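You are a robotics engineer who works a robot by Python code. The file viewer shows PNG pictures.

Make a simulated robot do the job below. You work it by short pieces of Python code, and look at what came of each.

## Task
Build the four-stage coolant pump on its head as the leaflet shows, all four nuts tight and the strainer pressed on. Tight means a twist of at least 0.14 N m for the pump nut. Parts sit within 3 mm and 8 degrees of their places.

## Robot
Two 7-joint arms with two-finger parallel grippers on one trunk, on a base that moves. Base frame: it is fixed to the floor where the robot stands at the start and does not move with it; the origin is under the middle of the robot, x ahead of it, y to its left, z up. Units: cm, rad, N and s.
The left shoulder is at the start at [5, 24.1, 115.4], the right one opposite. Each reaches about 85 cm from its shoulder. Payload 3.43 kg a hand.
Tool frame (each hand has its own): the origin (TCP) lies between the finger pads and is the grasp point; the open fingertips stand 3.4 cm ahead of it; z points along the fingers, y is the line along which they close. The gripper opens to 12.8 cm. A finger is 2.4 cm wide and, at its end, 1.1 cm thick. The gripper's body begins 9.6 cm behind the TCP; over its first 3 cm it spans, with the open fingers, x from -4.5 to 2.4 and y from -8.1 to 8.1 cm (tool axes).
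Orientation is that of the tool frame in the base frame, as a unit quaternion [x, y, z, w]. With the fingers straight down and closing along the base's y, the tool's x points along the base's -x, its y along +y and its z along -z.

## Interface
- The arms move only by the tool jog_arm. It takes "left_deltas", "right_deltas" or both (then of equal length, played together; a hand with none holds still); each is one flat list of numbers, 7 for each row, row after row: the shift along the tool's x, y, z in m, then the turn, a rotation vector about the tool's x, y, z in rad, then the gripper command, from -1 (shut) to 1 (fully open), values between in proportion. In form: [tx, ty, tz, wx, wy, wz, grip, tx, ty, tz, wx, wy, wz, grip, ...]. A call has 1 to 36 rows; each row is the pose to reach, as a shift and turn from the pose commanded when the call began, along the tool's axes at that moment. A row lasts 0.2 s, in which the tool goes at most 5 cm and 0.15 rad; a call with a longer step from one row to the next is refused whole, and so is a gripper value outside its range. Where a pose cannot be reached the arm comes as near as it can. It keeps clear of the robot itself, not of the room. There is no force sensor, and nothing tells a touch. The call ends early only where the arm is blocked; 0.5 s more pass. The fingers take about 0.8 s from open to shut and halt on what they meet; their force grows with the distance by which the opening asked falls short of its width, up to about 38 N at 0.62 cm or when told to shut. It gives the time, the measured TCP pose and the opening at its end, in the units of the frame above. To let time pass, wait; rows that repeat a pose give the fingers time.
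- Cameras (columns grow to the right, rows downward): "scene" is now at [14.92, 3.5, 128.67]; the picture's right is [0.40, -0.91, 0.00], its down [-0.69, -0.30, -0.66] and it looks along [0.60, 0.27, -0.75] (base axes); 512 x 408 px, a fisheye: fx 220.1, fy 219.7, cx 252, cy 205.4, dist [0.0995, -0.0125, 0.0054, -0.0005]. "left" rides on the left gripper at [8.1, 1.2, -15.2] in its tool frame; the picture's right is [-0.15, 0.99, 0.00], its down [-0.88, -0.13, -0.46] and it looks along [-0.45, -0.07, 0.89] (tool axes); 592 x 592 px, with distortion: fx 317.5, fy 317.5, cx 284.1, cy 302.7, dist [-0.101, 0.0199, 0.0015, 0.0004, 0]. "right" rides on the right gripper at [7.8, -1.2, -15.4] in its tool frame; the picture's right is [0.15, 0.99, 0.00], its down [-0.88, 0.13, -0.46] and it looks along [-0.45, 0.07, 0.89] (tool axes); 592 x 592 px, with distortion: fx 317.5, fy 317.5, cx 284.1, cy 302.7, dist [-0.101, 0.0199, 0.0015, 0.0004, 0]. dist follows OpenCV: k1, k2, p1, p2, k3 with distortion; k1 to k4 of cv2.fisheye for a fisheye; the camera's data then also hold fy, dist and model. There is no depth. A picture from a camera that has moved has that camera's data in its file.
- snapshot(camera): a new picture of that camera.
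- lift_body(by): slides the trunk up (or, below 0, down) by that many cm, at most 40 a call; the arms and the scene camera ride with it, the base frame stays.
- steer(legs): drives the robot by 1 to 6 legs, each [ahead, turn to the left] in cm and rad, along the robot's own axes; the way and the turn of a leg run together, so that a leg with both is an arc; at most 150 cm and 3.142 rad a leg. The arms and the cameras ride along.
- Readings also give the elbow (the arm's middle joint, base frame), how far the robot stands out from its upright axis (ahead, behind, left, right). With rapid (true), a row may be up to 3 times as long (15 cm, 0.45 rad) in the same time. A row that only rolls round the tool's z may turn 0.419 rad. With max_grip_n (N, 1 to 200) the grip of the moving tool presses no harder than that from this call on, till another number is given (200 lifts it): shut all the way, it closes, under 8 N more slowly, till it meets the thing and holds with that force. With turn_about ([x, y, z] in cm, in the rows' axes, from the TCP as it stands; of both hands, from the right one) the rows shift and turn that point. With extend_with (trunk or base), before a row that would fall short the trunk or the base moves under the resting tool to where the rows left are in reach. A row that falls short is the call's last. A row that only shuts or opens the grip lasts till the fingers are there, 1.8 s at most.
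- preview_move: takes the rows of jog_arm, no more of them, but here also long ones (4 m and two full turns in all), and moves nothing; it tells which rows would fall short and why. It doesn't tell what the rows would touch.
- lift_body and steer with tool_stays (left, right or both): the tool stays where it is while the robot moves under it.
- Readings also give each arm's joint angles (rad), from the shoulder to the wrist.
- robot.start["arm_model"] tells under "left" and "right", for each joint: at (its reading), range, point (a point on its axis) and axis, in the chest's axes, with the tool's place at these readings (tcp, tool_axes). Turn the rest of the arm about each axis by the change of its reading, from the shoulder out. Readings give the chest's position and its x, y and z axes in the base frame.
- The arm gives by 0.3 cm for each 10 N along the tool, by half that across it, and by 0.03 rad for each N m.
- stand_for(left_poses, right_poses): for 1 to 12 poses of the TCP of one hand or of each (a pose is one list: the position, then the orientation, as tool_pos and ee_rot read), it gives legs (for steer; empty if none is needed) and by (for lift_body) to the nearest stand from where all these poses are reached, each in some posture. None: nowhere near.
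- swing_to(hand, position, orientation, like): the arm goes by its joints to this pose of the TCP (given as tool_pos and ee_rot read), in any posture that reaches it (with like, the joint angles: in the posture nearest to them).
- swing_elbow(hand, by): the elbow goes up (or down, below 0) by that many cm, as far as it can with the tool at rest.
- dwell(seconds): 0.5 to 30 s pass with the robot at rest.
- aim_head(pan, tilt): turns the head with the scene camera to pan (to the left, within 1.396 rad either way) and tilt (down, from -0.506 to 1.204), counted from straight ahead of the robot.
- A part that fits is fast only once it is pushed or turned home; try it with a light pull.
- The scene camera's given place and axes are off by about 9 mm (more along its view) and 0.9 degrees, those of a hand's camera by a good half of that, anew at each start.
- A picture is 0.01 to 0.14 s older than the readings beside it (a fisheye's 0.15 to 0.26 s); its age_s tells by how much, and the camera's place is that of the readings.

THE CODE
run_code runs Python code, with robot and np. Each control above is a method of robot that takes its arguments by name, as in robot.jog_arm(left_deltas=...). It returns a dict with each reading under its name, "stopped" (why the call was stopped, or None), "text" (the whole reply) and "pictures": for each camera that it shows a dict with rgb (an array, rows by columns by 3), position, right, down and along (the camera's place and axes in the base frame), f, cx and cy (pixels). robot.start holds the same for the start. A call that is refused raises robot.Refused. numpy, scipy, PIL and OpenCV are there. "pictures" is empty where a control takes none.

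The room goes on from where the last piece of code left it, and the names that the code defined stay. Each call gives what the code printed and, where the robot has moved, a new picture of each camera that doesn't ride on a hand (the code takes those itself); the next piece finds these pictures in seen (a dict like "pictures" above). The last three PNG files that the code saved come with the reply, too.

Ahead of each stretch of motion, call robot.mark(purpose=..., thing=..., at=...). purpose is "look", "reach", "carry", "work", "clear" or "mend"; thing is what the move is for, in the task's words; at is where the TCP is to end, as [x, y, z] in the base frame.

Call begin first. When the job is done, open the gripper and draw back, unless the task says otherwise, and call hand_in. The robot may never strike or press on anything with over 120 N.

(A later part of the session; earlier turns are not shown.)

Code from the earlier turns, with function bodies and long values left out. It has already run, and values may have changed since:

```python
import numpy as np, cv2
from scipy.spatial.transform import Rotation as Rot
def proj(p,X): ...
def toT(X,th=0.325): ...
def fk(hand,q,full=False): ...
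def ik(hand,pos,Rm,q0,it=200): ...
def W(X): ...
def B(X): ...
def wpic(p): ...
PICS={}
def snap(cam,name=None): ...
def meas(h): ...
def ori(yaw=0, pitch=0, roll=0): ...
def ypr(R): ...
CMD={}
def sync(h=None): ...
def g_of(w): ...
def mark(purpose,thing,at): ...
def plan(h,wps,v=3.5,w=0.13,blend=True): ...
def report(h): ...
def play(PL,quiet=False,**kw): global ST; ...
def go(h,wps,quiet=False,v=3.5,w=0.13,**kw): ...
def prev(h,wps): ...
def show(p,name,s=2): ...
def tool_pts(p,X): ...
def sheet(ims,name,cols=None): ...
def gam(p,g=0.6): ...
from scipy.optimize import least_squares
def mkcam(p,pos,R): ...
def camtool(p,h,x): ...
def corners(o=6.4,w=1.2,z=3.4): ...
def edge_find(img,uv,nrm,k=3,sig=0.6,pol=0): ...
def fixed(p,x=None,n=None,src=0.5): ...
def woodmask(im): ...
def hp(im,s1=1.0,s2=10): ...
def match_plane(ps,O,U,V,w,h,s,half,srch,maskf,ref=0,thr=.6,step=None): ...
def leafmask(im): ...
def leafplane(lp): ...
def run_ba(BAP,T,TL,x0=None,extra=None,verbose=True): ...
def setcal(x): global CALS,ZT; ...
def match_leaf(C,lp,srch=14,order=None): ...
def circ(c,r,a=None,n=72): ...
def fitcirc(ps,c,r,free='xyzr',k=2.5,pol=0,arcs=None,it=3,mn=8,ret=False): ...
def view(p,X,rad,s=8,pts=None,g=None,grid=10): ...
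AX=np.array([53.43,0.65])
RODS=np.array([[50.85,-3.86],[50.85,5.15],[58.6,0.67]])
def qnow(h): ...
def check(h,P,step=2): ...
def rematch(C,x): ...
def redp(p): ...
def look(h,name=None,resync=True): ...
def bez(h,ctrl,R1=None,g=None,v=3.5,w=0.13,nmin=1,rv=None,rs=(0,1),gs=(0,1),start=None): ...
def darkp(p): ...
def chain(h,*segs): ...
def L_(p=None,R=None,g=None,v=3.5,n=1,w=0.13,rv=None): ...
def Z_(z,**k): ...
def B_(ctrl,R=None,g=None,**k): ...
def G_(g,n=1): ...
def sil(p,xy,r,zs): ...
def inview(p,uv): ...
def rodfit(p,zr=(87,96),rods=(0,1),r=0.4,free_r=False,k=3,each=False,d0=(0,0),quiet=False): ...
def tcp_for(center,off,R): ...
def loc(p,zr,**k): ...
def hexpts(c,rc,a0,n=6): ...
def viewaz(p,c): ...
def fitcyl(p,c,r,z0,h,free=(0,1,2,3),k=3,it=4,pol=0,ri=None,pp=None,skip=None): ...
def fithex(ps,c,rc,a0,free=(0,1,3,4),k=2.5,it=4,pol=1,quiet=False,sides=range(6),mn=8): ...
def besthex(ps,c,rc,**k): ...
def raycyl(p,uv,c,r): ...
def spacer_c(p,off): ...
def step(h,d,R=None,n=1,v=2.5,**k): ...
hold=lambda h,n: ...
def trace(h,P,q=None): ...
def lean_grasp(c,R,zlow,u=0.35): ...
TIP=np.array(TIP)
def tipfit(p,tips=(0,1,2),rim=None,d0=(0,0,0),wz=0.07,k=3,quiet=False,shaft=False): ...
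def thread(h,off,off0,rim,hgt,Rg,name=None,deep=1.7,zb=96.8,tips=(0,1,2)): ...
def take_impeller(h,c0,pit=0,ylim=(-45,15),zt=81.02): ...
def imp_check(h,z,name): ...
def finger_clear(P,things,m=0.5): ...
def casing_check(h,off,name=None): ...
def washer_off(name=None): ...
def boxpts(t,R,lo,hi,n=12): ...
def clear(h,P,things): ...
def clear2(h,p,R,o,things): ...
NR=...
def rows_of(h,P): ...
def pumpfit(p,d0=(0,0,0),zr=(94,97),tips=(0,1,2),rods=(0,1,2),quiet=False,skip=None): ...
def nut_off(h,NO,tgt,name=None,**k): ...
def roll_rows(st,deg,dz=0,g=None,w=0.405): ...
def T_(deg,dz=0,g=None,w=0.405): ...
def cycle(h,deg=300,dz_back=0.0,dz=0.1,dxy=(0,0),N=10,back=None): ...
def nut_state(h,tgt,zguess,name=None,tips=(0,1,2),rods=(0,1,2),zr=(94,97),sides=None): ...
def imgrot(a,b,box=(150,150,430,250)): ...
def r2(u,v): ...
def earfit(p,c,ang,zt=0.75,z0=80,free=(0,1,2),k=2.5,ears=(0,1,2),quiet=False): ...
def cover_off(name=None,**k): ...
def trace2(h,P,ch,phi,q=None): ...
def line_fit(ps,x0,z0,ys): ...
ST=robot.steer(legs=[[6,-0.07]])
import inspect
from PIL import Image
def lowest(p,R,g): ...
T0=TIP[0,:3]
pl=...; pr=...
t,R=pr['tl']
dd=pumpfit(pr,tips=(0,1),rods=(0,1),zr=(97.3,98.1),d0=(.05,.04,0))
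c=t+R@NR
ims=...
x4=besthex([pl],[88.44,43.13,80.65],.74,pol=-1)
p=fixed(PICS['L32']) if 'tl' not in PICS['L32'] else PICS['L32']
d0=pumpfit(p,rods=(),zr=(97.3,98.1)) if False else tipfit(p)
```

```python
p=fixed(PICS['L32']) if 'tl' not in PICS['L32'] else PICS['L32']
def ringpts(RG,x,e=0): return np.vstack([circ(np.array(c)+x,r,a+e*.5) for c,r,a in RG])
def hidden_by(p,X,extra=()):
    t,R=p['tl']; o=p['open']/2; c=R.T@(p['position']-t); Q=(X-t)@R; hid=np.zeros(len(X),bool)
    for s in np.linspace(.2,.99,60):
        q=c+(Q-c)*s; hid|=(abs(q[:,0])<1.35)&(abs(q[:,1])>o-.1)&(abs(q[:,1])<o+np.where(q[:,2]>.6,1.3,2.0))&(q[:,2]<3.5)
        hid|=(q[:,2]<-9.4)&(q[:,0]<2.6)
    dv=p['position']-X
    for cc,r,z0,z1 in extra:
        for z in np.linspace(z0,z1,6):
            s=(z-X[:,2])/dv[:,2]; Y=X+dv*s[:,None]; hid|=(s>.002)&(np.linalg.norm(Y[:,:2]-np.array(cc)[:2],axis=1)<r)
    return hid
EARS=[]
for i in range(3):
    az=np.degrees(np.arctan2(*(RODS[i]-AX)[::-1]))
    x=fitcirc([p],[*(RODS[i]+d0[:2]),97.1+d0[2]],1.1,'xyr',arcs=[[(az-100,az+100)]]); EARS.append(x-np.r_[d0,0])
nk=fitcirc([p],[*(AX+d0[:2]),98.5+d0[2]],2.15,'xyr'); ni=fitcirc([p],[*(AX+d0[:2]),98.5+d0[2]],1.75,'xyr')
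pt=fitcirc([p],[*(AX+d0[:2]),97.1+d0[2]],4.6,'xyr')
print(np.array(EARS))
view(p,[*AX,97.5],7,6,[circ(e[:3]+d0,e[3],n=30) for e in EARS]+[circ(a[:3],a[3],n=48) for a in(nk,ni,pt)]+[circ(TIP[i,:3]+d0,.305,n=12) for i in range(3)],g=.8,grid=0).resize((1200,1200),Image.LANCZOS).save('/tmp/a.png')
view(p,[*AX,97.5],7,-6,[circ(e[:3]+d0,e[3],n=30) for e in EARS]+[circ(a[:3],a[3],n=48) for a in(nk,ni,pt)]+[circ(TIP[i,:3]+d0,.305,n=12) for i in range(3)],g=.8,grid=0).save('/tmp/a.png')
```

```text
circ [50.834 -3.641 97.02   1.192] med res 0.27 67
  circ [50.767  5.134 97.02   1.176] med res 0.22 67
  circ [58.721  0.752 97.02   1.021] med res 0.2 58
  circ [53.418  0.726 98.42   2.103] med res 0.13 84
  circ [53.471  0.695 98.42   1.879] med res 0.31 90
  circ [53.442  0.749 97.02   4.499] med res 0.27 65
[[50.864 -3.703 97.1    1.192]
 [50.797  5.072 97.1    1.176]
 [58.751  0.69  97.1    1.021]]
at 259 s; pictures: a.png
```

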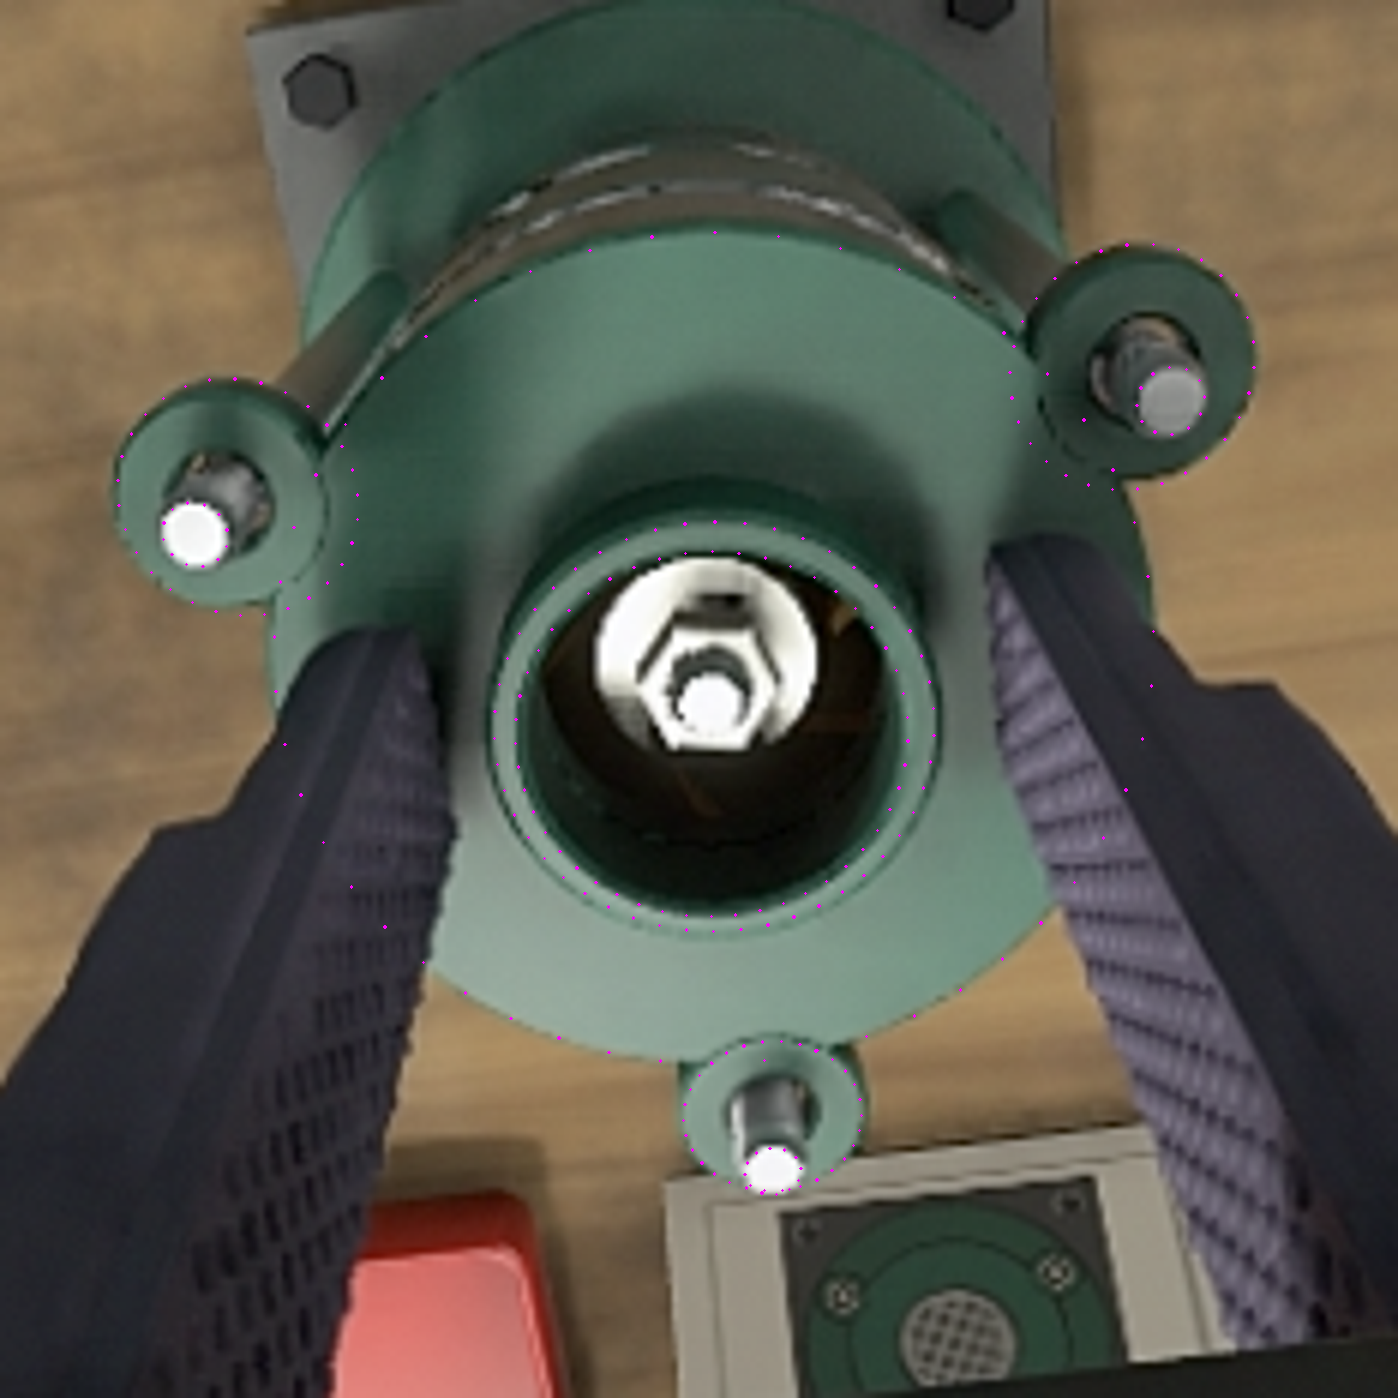

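```python
for i in range(3):
    c=np.array([*(TIP[i,:2]+d0[:2]),97.25+d0[2]]); az=viewaz(p,c)
    print(i,az); x=fitcirc([p],c,1.03,'zr',arcs=[[(az-110,az+110)]],k=2); print('   ear top',x[2]-d0[2])
t,R=pr['tl']; c=t+R@NR-dd; o=c-T0
mark('work','start the nut on the right tie rod',CMD['right'][0]-o+[0,0,.85])
step('right',[-o[0],-o[1],.85-o[2]],n=3)
pr,o,hgt,dd=nut_off('right',NR,T0,'R46',tips=(1,),rods=(0,1),zr=(97.4,97.8),d0=dd)
t,R=pr['tl']; c=t+R@NR
sheet([view(pr,T0,2.2,10,[circ(T0+dd,.305,n=16),hexpts(c,.735,ypr(R)[0],3),circ([*(RODS[0]+dd[:2]),97.28],1.03,n=30)],g=.7,grid=0),view(pr,TIP[1,:3],2.2,10,[circ(TIP[1,:3]+dd,.305,n=16),circ([*(RODS[1]+dd[:2]),97.28],1.03,n=30)],g=.7,grid=0)],'/tmp/a.png')
```

```text
0 -50.15007039481174
  circ [50.81  -3.776 97.326  0.992] med res 0.28 72
   ear top 97.40507306773179
1 43.45619733716382
  circ [50.808  5.201 96.882  1.15 ] med res 0.25 55
   ear top 96.96115344836126
2 -2.522973027599932
  circ [58.588  0.711 97.153  1.049] med res 0.65 66
   ear top 97.23277331771982
right t 259.8 at [ 50.978  -3.836 102.16 ] ypr [37.911 -0.201  0.109] err [ 0.012 -0.125  0.001] rot err [-0.055  0.094 -0.045] open 1.27 q [1.977, 0.286, -1.662, 1.845, -1.183, 1.496, -2.293]
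  pump d [ 0.251  0.34  -0.32 ] res 0.1 42
nut off [-0.065 -0.264] bottom over tip 0.44
at 260 s; pictures: scene, a.png
```

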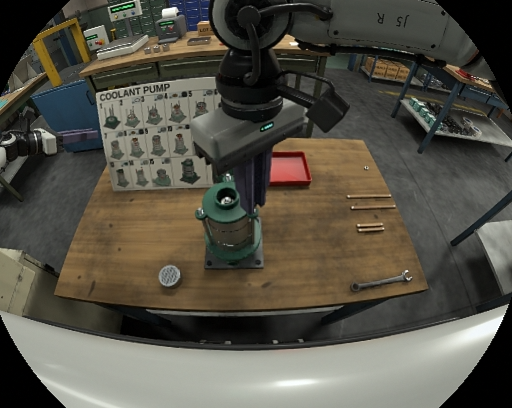

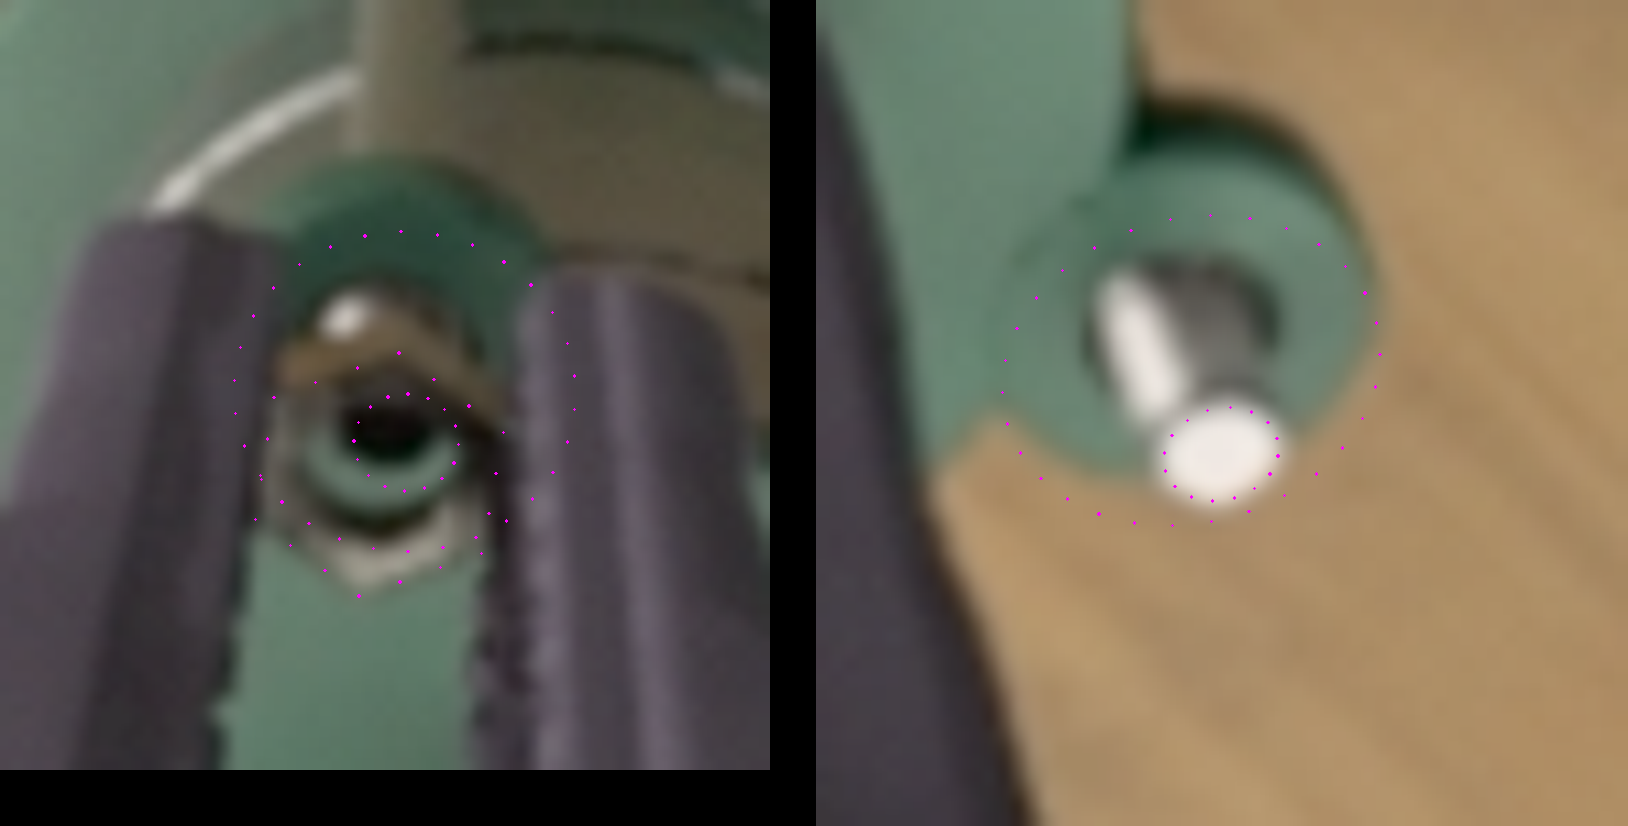

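```python
def fx(n): return PICS[n] if 'tl' in PICS[n] else fixed(PICS[n])
# cover model: ez(ear top), er, hr(hole), pz, pr(plate), nz, no, ni, cx, cy, rot
CM=np.array([97.05,1.05,.56,96.95,4.5,98.5,2.15,1.85,0,0,0.])
def model(p,d,m,e=0,tips=(0,1,2),ears=(0,1,2),zr=(93.2,95.6),ref=None):
    ez,er,hr,pz,prr,nz,no,ni,cx,cy,ro=m; out=[]; w=[]; C=AX+[cx,cy]; Rz=Rot.from_euler('z',ro,degrees=True).as_matrix()[:2,:2]
    def arc(c,r,mid,half,st,wt):
        az=viewaz(p,np.array([c[0],c[1],c[2]]) if ref is None else np.array([*np.round(c[:2]*0+cref),c[2]])) if False else mid
        a=np.arange(az-half,az+half+1e-6,st); out.append(circ(np.array(c)+d,r,a+e*.5)); w.append(np.full(len(a),wt))
    vz=lambda xy:np.degrees(np.arctan2(xy[1]-p['position'][1],xy[0]-p['position'][0]))
    for i in tips: arc(TIP[i,:3],.305,0,174,12,1)
    for i in ears:
        c=C+Rz@(TIP[i,:2]-AX); arc([*c,ez],er,vz(RODS[i]),95,7,.8); arc([*c,ez],hr,vz(RODS[i])+180,100,14,.6)
    arc([*C,pz],prr,vz(AX),80,3,.7); arc([*C,nz],no,vz(AX),80,5,.5); arc([*C,nz],ni,vz(AX)+180,100,5,.8); arc([*C,nz],no,vz(AX)+180,60,5,.5)
    for i in range(3):
        for b in sil(p,RODS[i]+d[:2],.385,np.arange(zr[0],zr[1],.2)): out.append(b+[0,0,e*.02]); w.append(np.full(len(b),.6))
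    return np.vstack(out),np.concatenate(w)
def occl(p,X,d,m,extra=()):
    ez,er,hr,pz,prr,nz,no,ni=m[:8]
    ex=[(AX+d[:2],no+.05,pz+d[2],nz+d[2]-.03),(AX+d[:2],prr+.03,85,pz+d[2]-.03)]+[(RODS[i]+d[:2],er+.03,ez-.7+d[2],ez+d[2]-.03) for i in range(3)]+[(RODS[i]+d[:2],.45,ez+d[2]+.05,98.25+d[2]) for i in range(3)]+list(extra)
    return hidden_by(p,X,ex)
def edges(p,d,m,k,extra=(),**kw):
    X,w=model(p,d,m,**kw); uv=proj(p,X); tt=proj(p,model(p,d,m,1,**kw)[0])-uv; tt/=np.linalg.norm(tt,axis=1,keepdims=True); n=np.c_[-tt[:,1],tt[:,0]]
    e,mg=edge_find(p['rgb'],uv,n,k); ok=(mg>7)&inview(p,uv)&~occl(p,X,d,m,extra); return e,n,ok,w
def heldnut(p,NO):
    c=p['tl'][0]+p['tl'][1]@NO; return [(c,.8,c[2]-.65,c[2])]
names=['L32','L31','R45','R46']; PS=[fx(n) for n in names]; D=np.array([[-.03,.06,-.08],[0,.06,-.08],[.147,.147,-.08],[.147,.147,-.08]]); m=CM.copy()
for k in (2.5,2,1.5,1.3):
    E=[edges(p,d,m,k,heldnut(p,NR) if n[0]=='R' else ()) for p,d,n in zip(PS,D,names)]
    def f(y):
        mm=y[:11]; DD=y[11:].reshape(-1,3)
        return np.concatenate([(((proj(p,model(p,d,mm)[0])-e)*n).sum(1)*w)[ok] for p,d,(e,n,ok,w) in zip(PS,DD,E)]+[(DD[:,2]+.05)/.07*.6])
    s=least_squares(f,np.r_[m,D.ravel()],loss='cauchy',f_scale=.35); m=s.x[:11]; D=s.x[11:].reshape(-1,3)
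print(m,'\n',D,np.median(abs(s.fun)),[e[2].sum() for e in E])
sheet([view(p,[*AX,97.5],7,-5,[model(p,d,m)[0][e[2]]],g=.8,grid=0) for p,d,e in list(zip(PS,D,E))[::3]],'/tmp/a.png')
```

```text
[97.188  1.081  0.485 97.177  4.526 98.453  1.996  1.814 -0.037  0.023  0.136] 
 [[-0.033  0.062 -0.077]
 [ 0.046  0.101  0.027]
 [ 0.133  0.137 -0.071]
 [ 0.175  0.13  -0.044]] 0.2284243180171749 [np.int64(338), np.int64(250), np.int64(121), np.int64(116)]
at 260 s; pictures: none, as the robot has not moved
```

```python
CM=m.copy()
def coverfit(p,d0=(.08,.08,-.05),extra=(),quiet=False,**kw):
    d=np.array(d0,float)
    for k in (3,2.2,1.6,1.3):
        e,n,ok,w=edges(p,d,CM,k,extra,**kw)
        s=least_squares(lambda y:np.r_[(((proj(p,model(p,y,CM,**kw)[0])-e)*n).sum(1)*w)[ok],(y[2]+.04)/.07*.6],d,loss='cauchy',f_scale=.35); d=s.x
    p['dbg']=model(p,d,CM,**kw)[0][ok]
    if not quiet: print('  pump d',d,'res',round(float(np.median(abs(s.fun))),2),ok.sum())
    return d
dd=coverfit(pr,extra=heldnut(pr,NR)); t,R=pr['tl']; c=t+R@NR; print('off',c-dd-T0-[0,0,.65])
sheet([view(PS[0],[*AX,97.5],7,-4,[model(PS[0],D[0],CM)[0][E[0][2]]],g=.8,grid=0),view(pr,[*AX,97.5],7,-5,[pr['dbg']],g=.8,grid=0),view(pr,T0,2.2,10,[circ(T0+dd,.305,n=16),hexpts(c,.735,ypr(R)[0],3),circ(c,.41,n=16),circ(c-[0,0,.65],.41,n=16)],g=.7,grid=0)],'/tmp/b.png')
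```

```text
pump d [ 0.176  0.134 -0.046] res 0.14 117
off [ 0.011 -0.058  0.17 ]
at 260 s; pictures: none, as the robot has not moved
```

View /tmp/b.png

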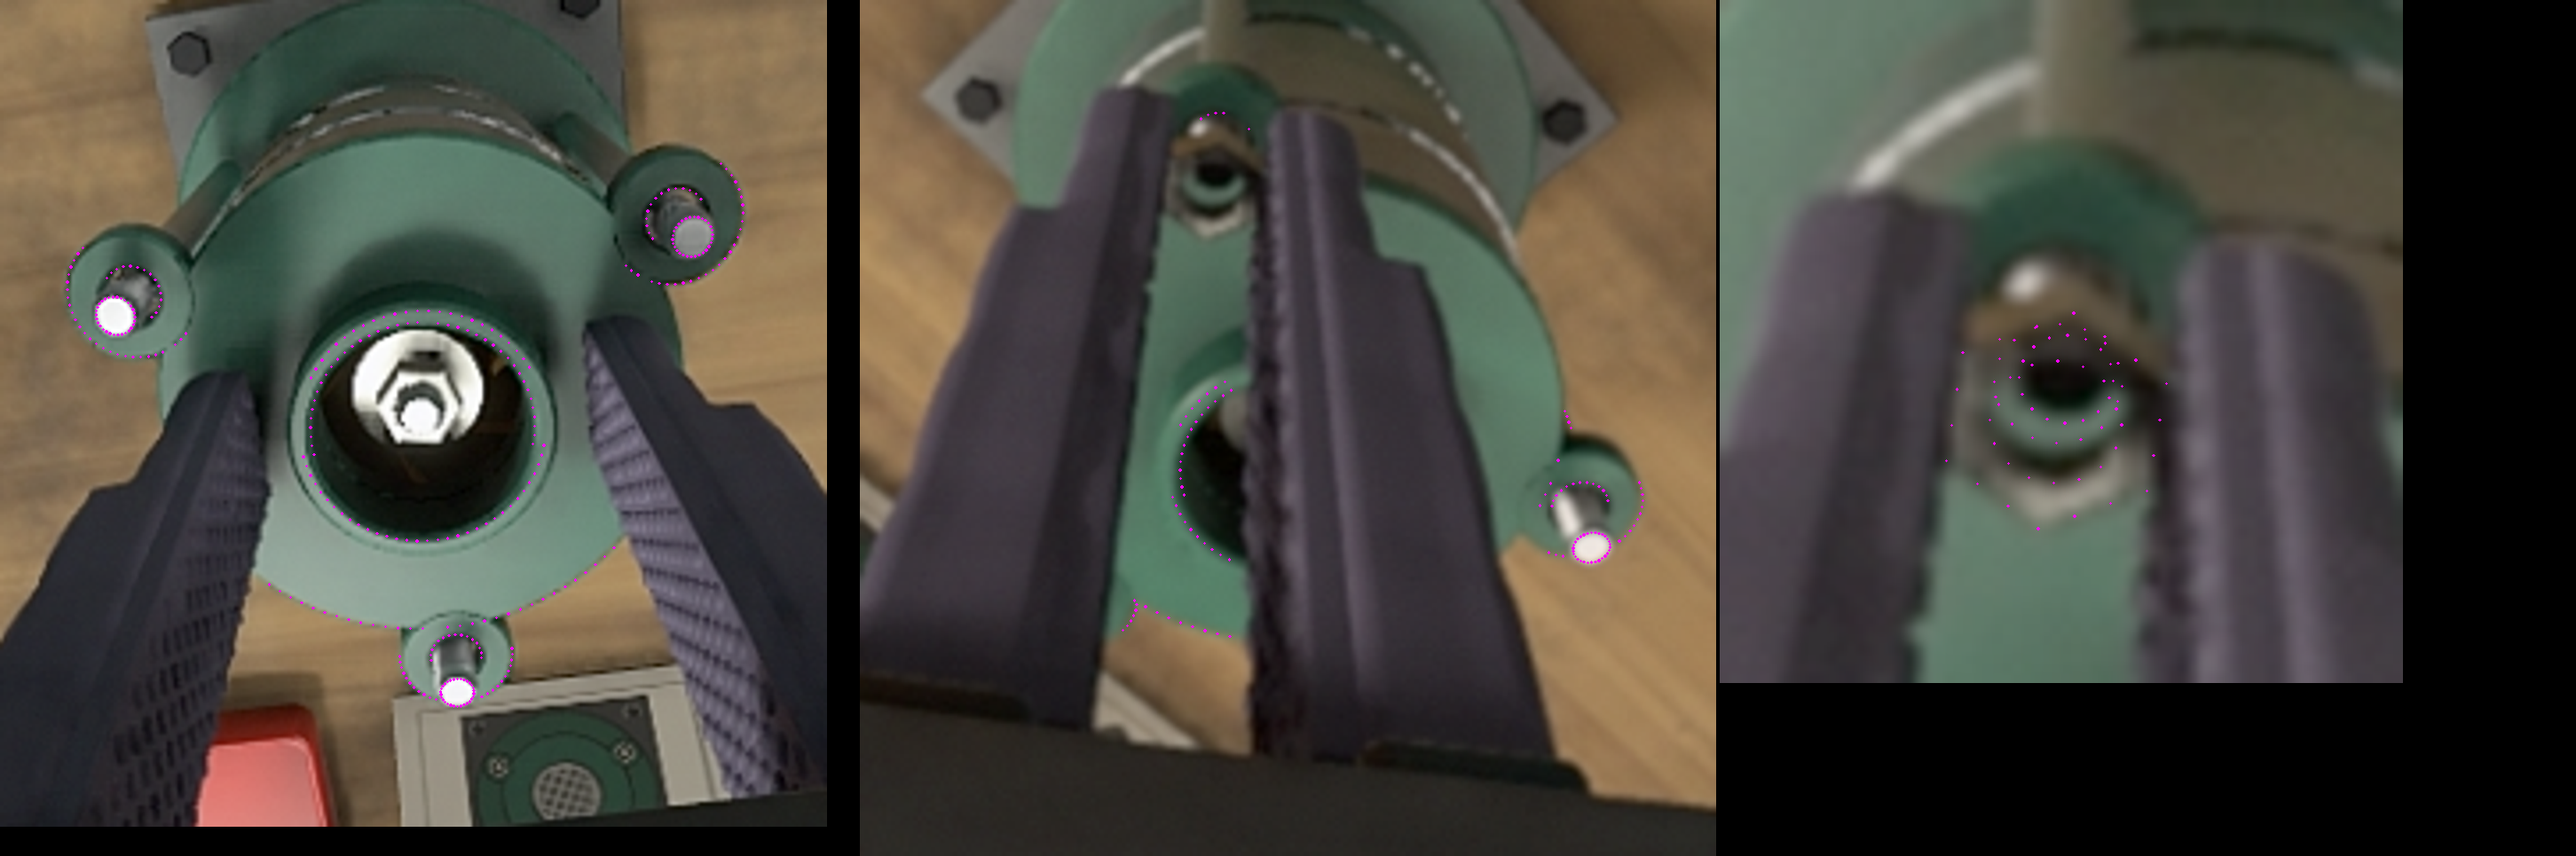

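```python
def nutview(p,tgt,dd,c=None,ang=None,rad=2.2):
    pts=[circ(tgt+dd,.305,n=12)]+([hexpts(c,.735,ang,3)] if c is not None else [])
    return view(p,tgt+[0,0,.2],rad,8,pts,g=.7,grid=0)
step('right',[-.01,.05,-.42],n=2,max_grip_n=10)
pr=look('right','R47',False); dd=coverfit(pr,dd,extra=heldnut(pr,NR)); t,R=pr['tl']; c=t+R@NR; print('off',c-dd-T0-[0,0,.65],'open',pr['open'])
sheet([nutview(pr,T0,dd,c,ypr(R)[0]),nutview(pr,T0,dd)],'/tmp/a.png')
```

```text
right t 260.6 at [ 50.954  -3.69  101.76 ] ypr [37.911 -0.101  0.054] err [-0.041  0.036  0.019] rot err [ 0.06  -0.    -0.081] open 1.27 q [1.97, 0.283, -1.667, 1.847, -1.192, 1.489, -2.288]
  pump d [ 0.134  0.103 -0.02 ] res 0.15 113
off [ 0.005  0.006 -0.214] open 1.27
at 261 s; pictures: scene, a.png
```

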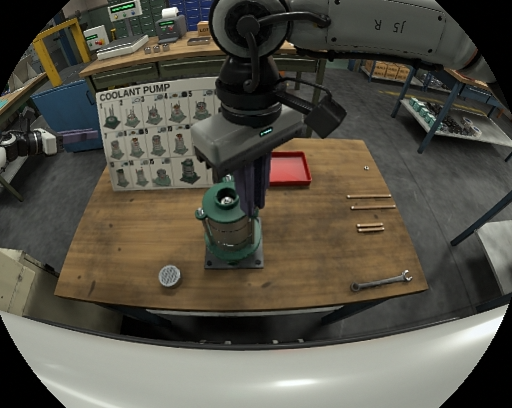

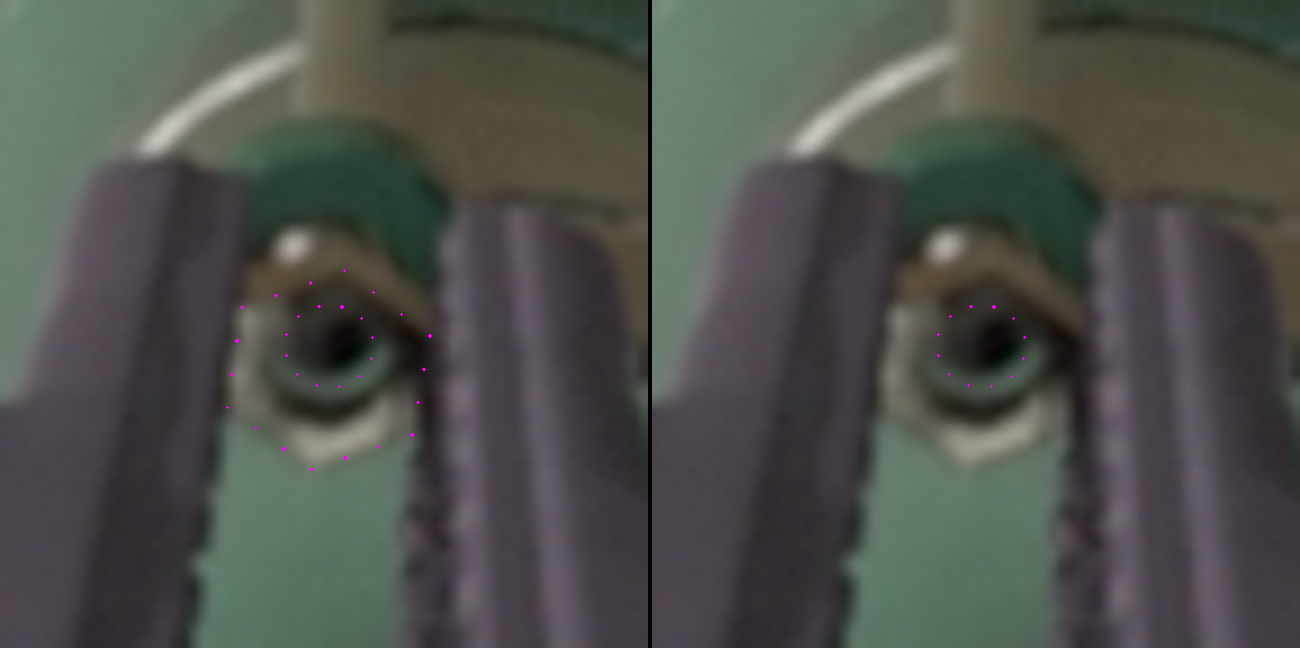

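```python
play({'right':chain('right',T_(300,.22))},max_grip_n=10)
pr=look('right','R48',False); dd=coverfit(pr,extra=heldnut(pr,NR)); t,R=pr['tl']; c=t+R@NR; print('off',c-dd-T0-[0,0,.65],'open',pr['open'], CMD['right'][0])
sheet([nutview(pr,T0,dd,c,ypr(R)[0]),view(pr,[*AX,97.5],7,-4,[pr['dbg']],g=.8,grid=0)],'/tmp/a.png')
```

```text
right t 263.7 at [ 50.902  -3.747 101.48 ] ypr [97.907  0.022 -0.255] err [-0.092 -0.02  -0.041] rot err [ 0.137 -0.363 -0.085] open 1.27 q [2.599, -0.012, -2.328, 1.857, -0.476, 0.937, 2.454]
  pump d [ 0.197  0.129 -0.156] res 0.22 137
off [-0.101 -0.041 -0.333] open 1.27 [ 50.994  -3.727 101.521]
at 264 s; pictures: scene, a.png
```

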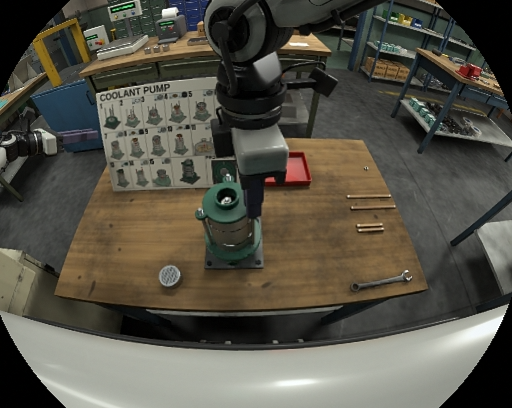

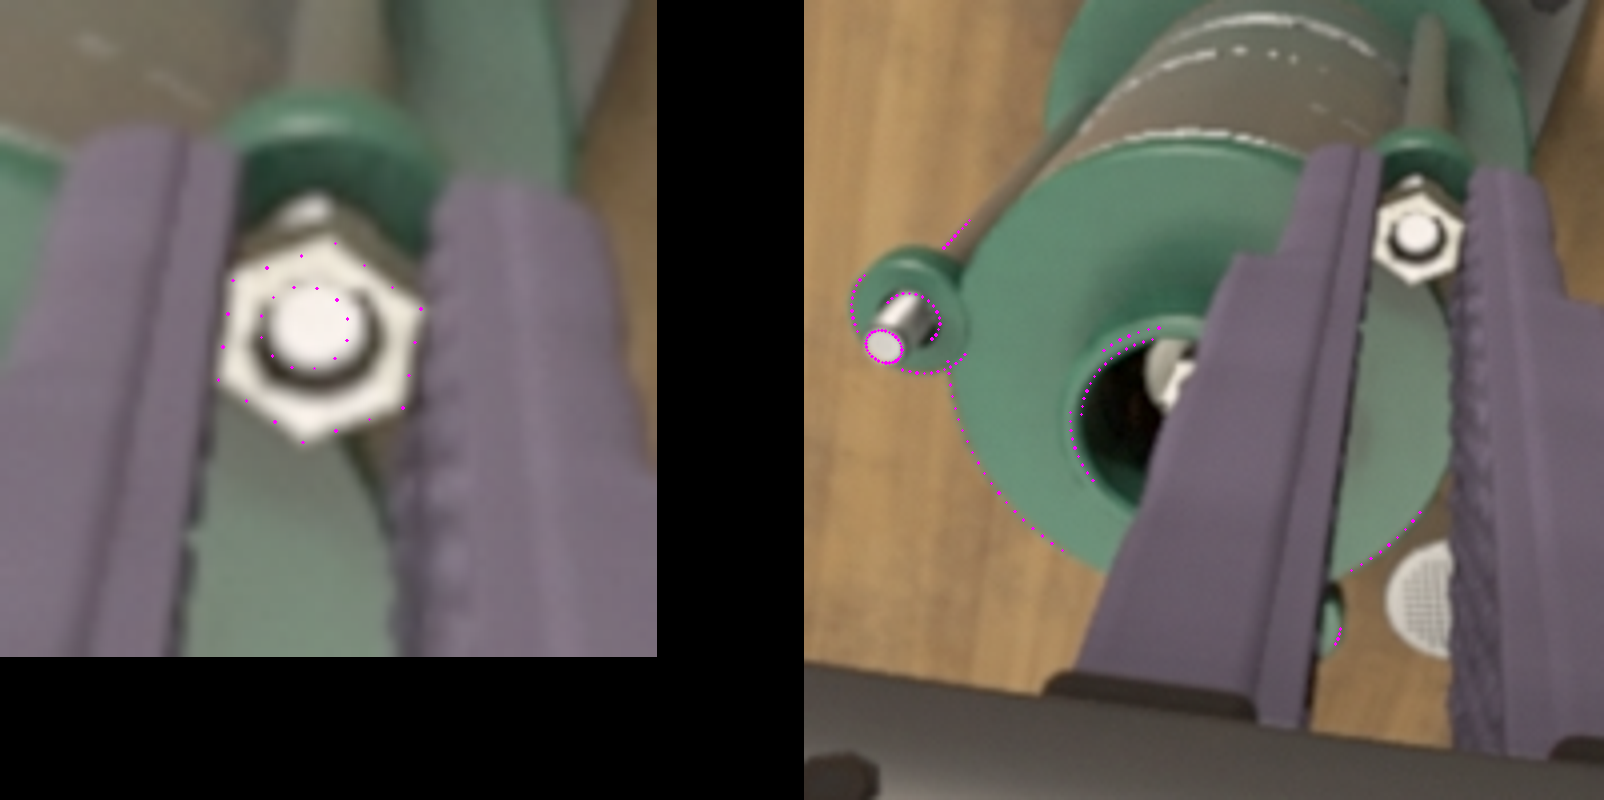

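```python
def nut_state2(h,i,zguess,name=None,done=(),pol=-1):
    tgt=TIP[i,:3]; p=look(h,name,False); t,R=p['tl']
    ex=[(RODS[j]+.1,.85,97.2,max(zguess,97.9) if j==i else 97.9) for j in (i,)+tuple(done)]
    dd=coverfit(p,extra=ex,quiet=True); c=np.array([tgt[0],tgt[1],zguess])+dd
    az=viewaz(p,c); best=None
    for a in (0,15,30,45):
        a0=ypr(R)[0]+a
        r=fithex([p],c,.74,a0,free=(0,1,4),pol=pol,quiet=True,k=2.2)
        if best is None or r[1]<best[1]: best=r
    hx,res=best
    v=np.array([*(hx[:2]-p['position'][:2]),0]); L=np.linalg.norm(v); v/=L; k=(p['position'][2]-hx[2])/L
    z1=hx[2]+((hx[:2]-c[:2])@v[:2])*k-dd[2]
    tcp=t-dd; rel=(hx[4]-ypr(R)[0]+30)%60-30
    # the rod's tip, where it is seen, as a closer reference
    tp=fitcirc([p],tgt+dd,.31,'xy',k=2,pol=-1,ret=True); z2=hx[2]+((hx[:2]-tp[:2])@v[:2])*k-dd[2]
    print(f"nut top z {z1:.2f} (by tip {z2:.2f}) | hex {hx[4]:.1f} rel {rel:.1f} res {res:.2f} | tips z {tcp[2]-3.4:.2f} tcp off {(tcp[:2]-tgt[:2]).round(2)} open {p['open']} yaw {ypr(R)[0]:.1f} dd {dd.round(2)}")
    p['im']=view(p,c,2.2,7,[hexpts(hx[:3],.74,hx[4],3),circ(tp[:3],.31,n=12)],g=.8,grid=0); p['dd']=dd
    return p,z1,z2,rel,tcp
mark('work','screw the nut down the right tie rod',CMD['right'][0]-[0,0,.7])
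a=nut_state2('right',0,98.6)
cycle('right',300,dz_back=.08,dz=.13,N=10)
b=nut_state2('right',0,98.47)
sheet([a[0]['im'],b[0]['im']],'/tmp/a.png')
```

```text
nut top z 98.56 (by tip 98.60) | hex -21.4 rel 0.7 res 0.22 | tips z 98.31 tcp off [-0.11 -0.08] open 1.27 yaw 97.9 dd [ 0.2   0.13 -0.16]
nut top z 98.25 (by tip 98.32) | hex -18.6 rel 3.7 res 0.27 | tips z 98.08 tcp off [-0.08 -0.05] open 1.27 yaw 97.6 dd [ 0.16  0.04 -0.16]
at 271 s; pictures: scene, a.png
```

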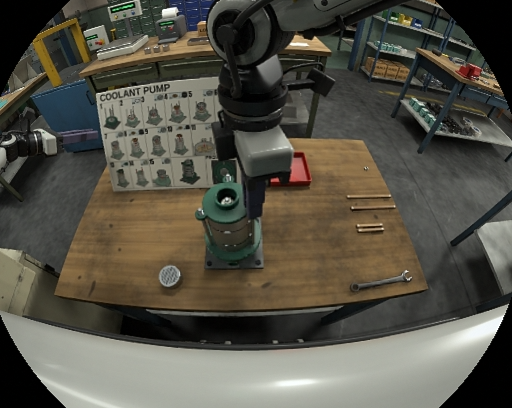

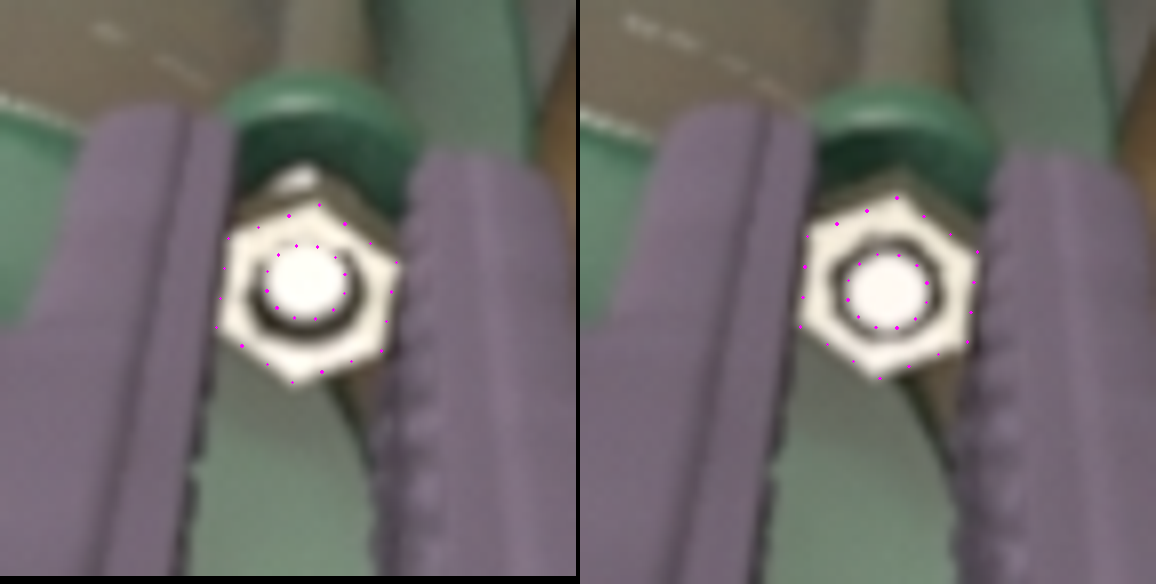

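```python
cycle('right',300,dz_back=.14,dz=.13,N=10)
a=nut_state2('right',0,98.2)
sheet([b[0]['im'],a[0]['im']],'/tmp/a.png'); report('right')
```

```text
nut top z 98.12 (by tip 98.12) | hex -20.4 rel 2.0 res 0.26 | tips z 97.66 tcp off [-0.03 -0.02] open 1.28 yaw 97.6 dd [ 0.16 -0.07 -0.03]
right t 278.7 at [ 50.974  -3.877 101.11 ] ypr [97.75   0.278 -0.232] err [-0.019 -0.149  0.069] rot err [ 0.386 -0.306 -0.242] open 1.28 q [2.552, 0.024, -2.292, 1.868, -0.56, 0.948, 2.522]
at 279 s; pictures: scene, a.png
```

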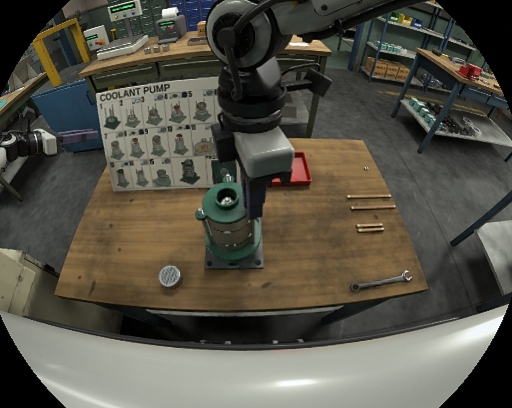

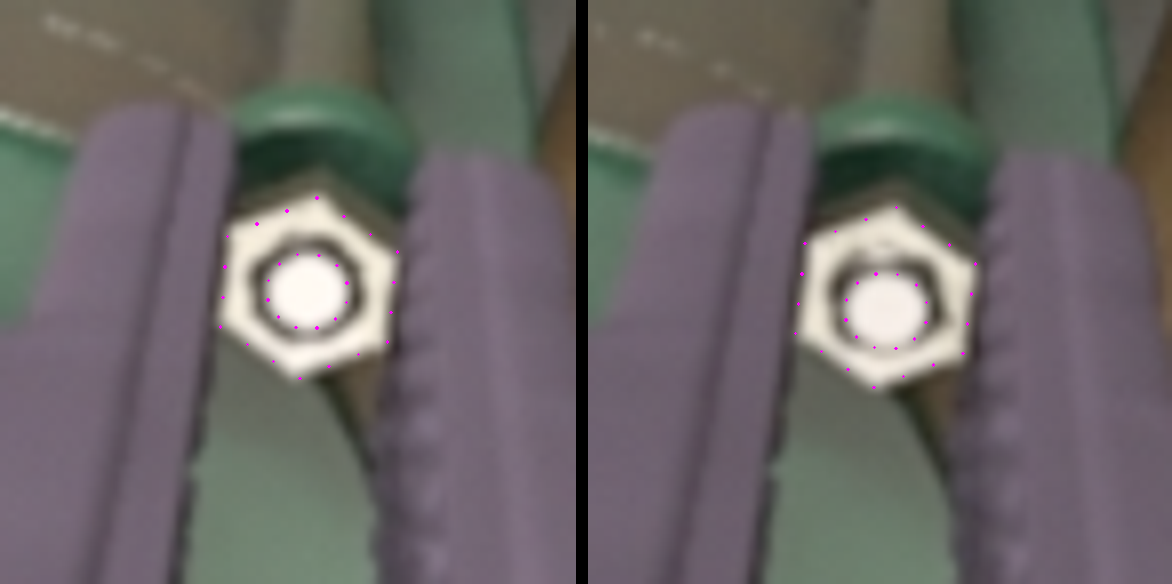

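```python
cycle('right',300,dz_back=0,dz=.15,dxy=(0,-.05),N=10)
b=nut_state2('right',0,97.97)
sheet([a[0]['im'],b[0]['im']],'/tmp/a.png'); report('right')
```

```text
nut top z 98.03 (by tip 98.02) | hex -21.2 rel 1.3 res 0.23 | tips z 97.54 tcp off [-0.02 -0.08] open 1.28 yaw 97.4 dd [ 0.15  0.03 -0.01]
right t 286.6 at [ 50.918  -3.826 100.86 ] ypr [97.495 -0.037 -0.158] err [-0.075 -0.048 -0.031] rot err [ 0.063 -0.275 -0.497] open 1.28 q [2.55, 0.024, -2.29, 1.866, -0.562, 0.949, 2.529]
at 287 s; pictures: scene, a.png
```

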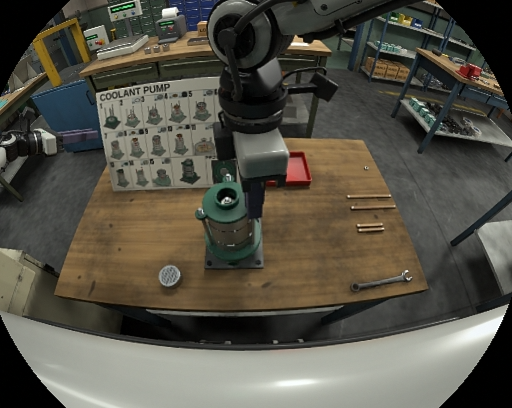

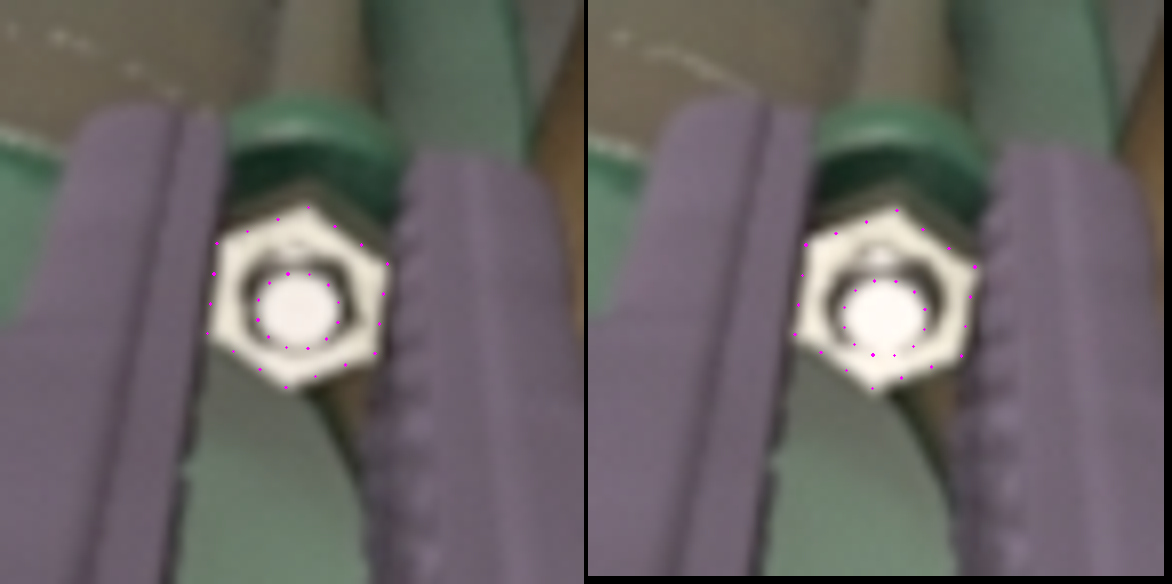

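```python
cycle('right',300,dz_back=0,dz=.09,N=10)
a=nut_state2('right',0,97.9)
sheet([b[0]['im'],a[0]['im']],'/tmp/a.png'); report('right')
```

```text
nut top z 97.92 (by tip 97.87) | hex -22.5 rel 0.0 res 0.26 | tips z 97.36 tcp off [-0.02 -0.06] open 1.27 yaw 97.5 dd [ 0.1  -0.    0.02]
right t 294.0 at [ 50.851  -3.867 100.81 ] ypr [97.592  0.121 -0.195] err [-0.142 -0.089  0.009] rot err [ 0.225 -0.29  -0.4  ] open 1.27 q [2.529, 0.037, -2.276, 1.869, -0.593, 0.955, 2.55]
at 294 s; pictures: scene, a.png
```

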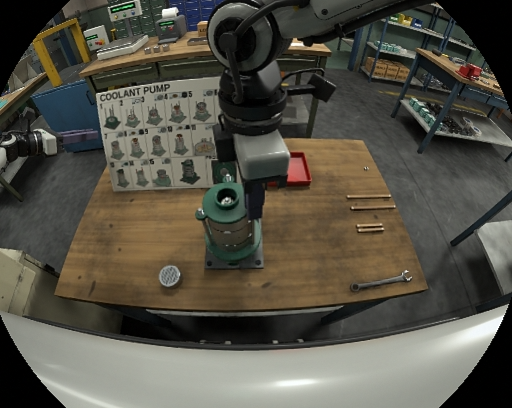

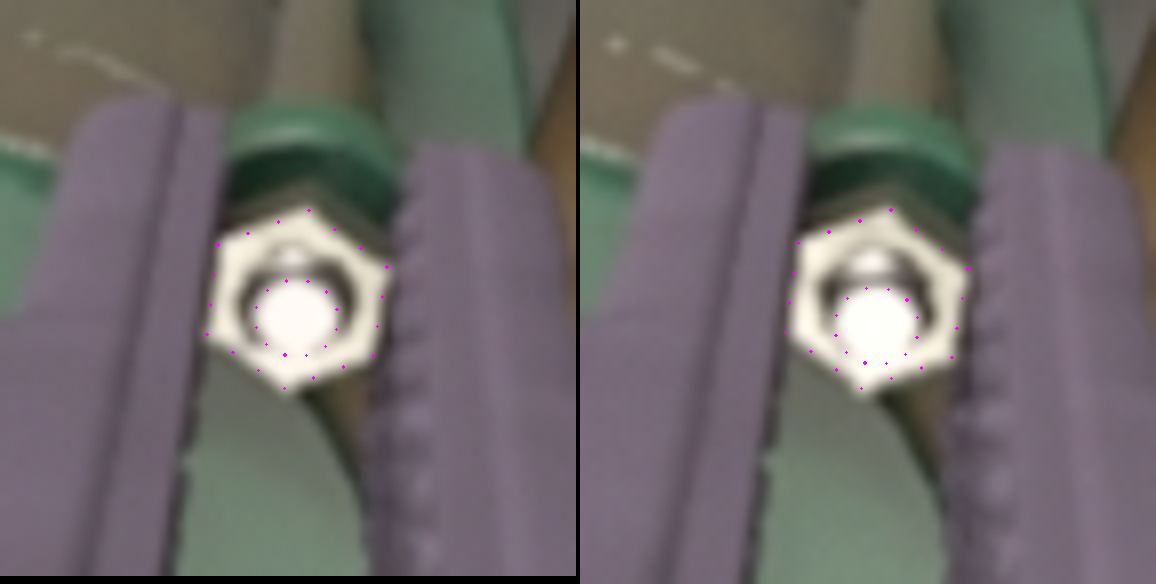

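```python
def regrip(h,back,N,dz=0,dxy=(0,0)):
    P=chain(h,G_(g_of(2.3)),T_(-back,dz)); n=len(P)-1
    P=[P[0]]+[(p+np.array([dxy[0],dxy[1],0])*(i+1)/n,R,g) for i,(p,R,g) in enumerate(P[1:])]
    P+=[(P[-1][0],P[-1][1],-1.0)]; play({h:P},quiet=True,max_grip_n=N); return ST[h+'_opening']
def tighten(h,N,base,nmax=6,deg=46,th=.035):
    for k in range(nmax):
        play({h:chain(h,T_(deg,0.0))},quiet=True,max_grip_n=N); o=ST[h+'_opening']; t,R=meas(h)
        lag=np.degrees(Rot.from_matrix(R.T@CMD[h][1]).as_rotvec()[2])
        print(k,'yaw',round(ypr(R)[0],1),'open',o,'arm lag',round(lag,2))
        if o>=base+th: return True
    return False
mark('work','tighten the nut on the right tie rod',CMD['right'][0])
o0=regrip('right',300,30,dz=.0); print('open',o0)
tighten('right',30,o0)
a=nut_state2('right',0,97.85); pp=a[0]
sheet([a[0]['im'],view(pp,[*AX,97.5],7,-4,[pp['dbg']],g=.8,grid=0)],'/tmp/a.png'); report('right')
```

```text
open 1.2
0 yaw -8.1 open 1.2 arm lag -0.12
1 yaw -53.9 open 1.2 arm lag 0.08
2 yaw -100.0 open 1.2 arm lag 0.02
3 yaw -146.2 open 1.2 arm lag -0.18
4 yaw 167.7 open 1.2 arm lag -0.25
5 yaw 122.3 open 1.2 arm lag 0.31
nut top z 97.87 (by tip 97.80) | hex 3.7 rel 1.5 res 0.22 | tips z 97.39 tcp off [-0.01 -0.05] open 1.2 yaw 122.2 dd [ 0.09  0.03 -0.02]
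right t 303.4 at [ 50.876  -3.917 100.81 ] ypr [122.301   0.006  -0.362] err [-0.117 -0.139  0.009] rot err [ 0.278 -0.417  0.309] open 1.2 q [2.445, 0.103, -2.187, 1.871, -0.733, 1.021, 2.227]
at 303 s; pictures: scene, a.png
```

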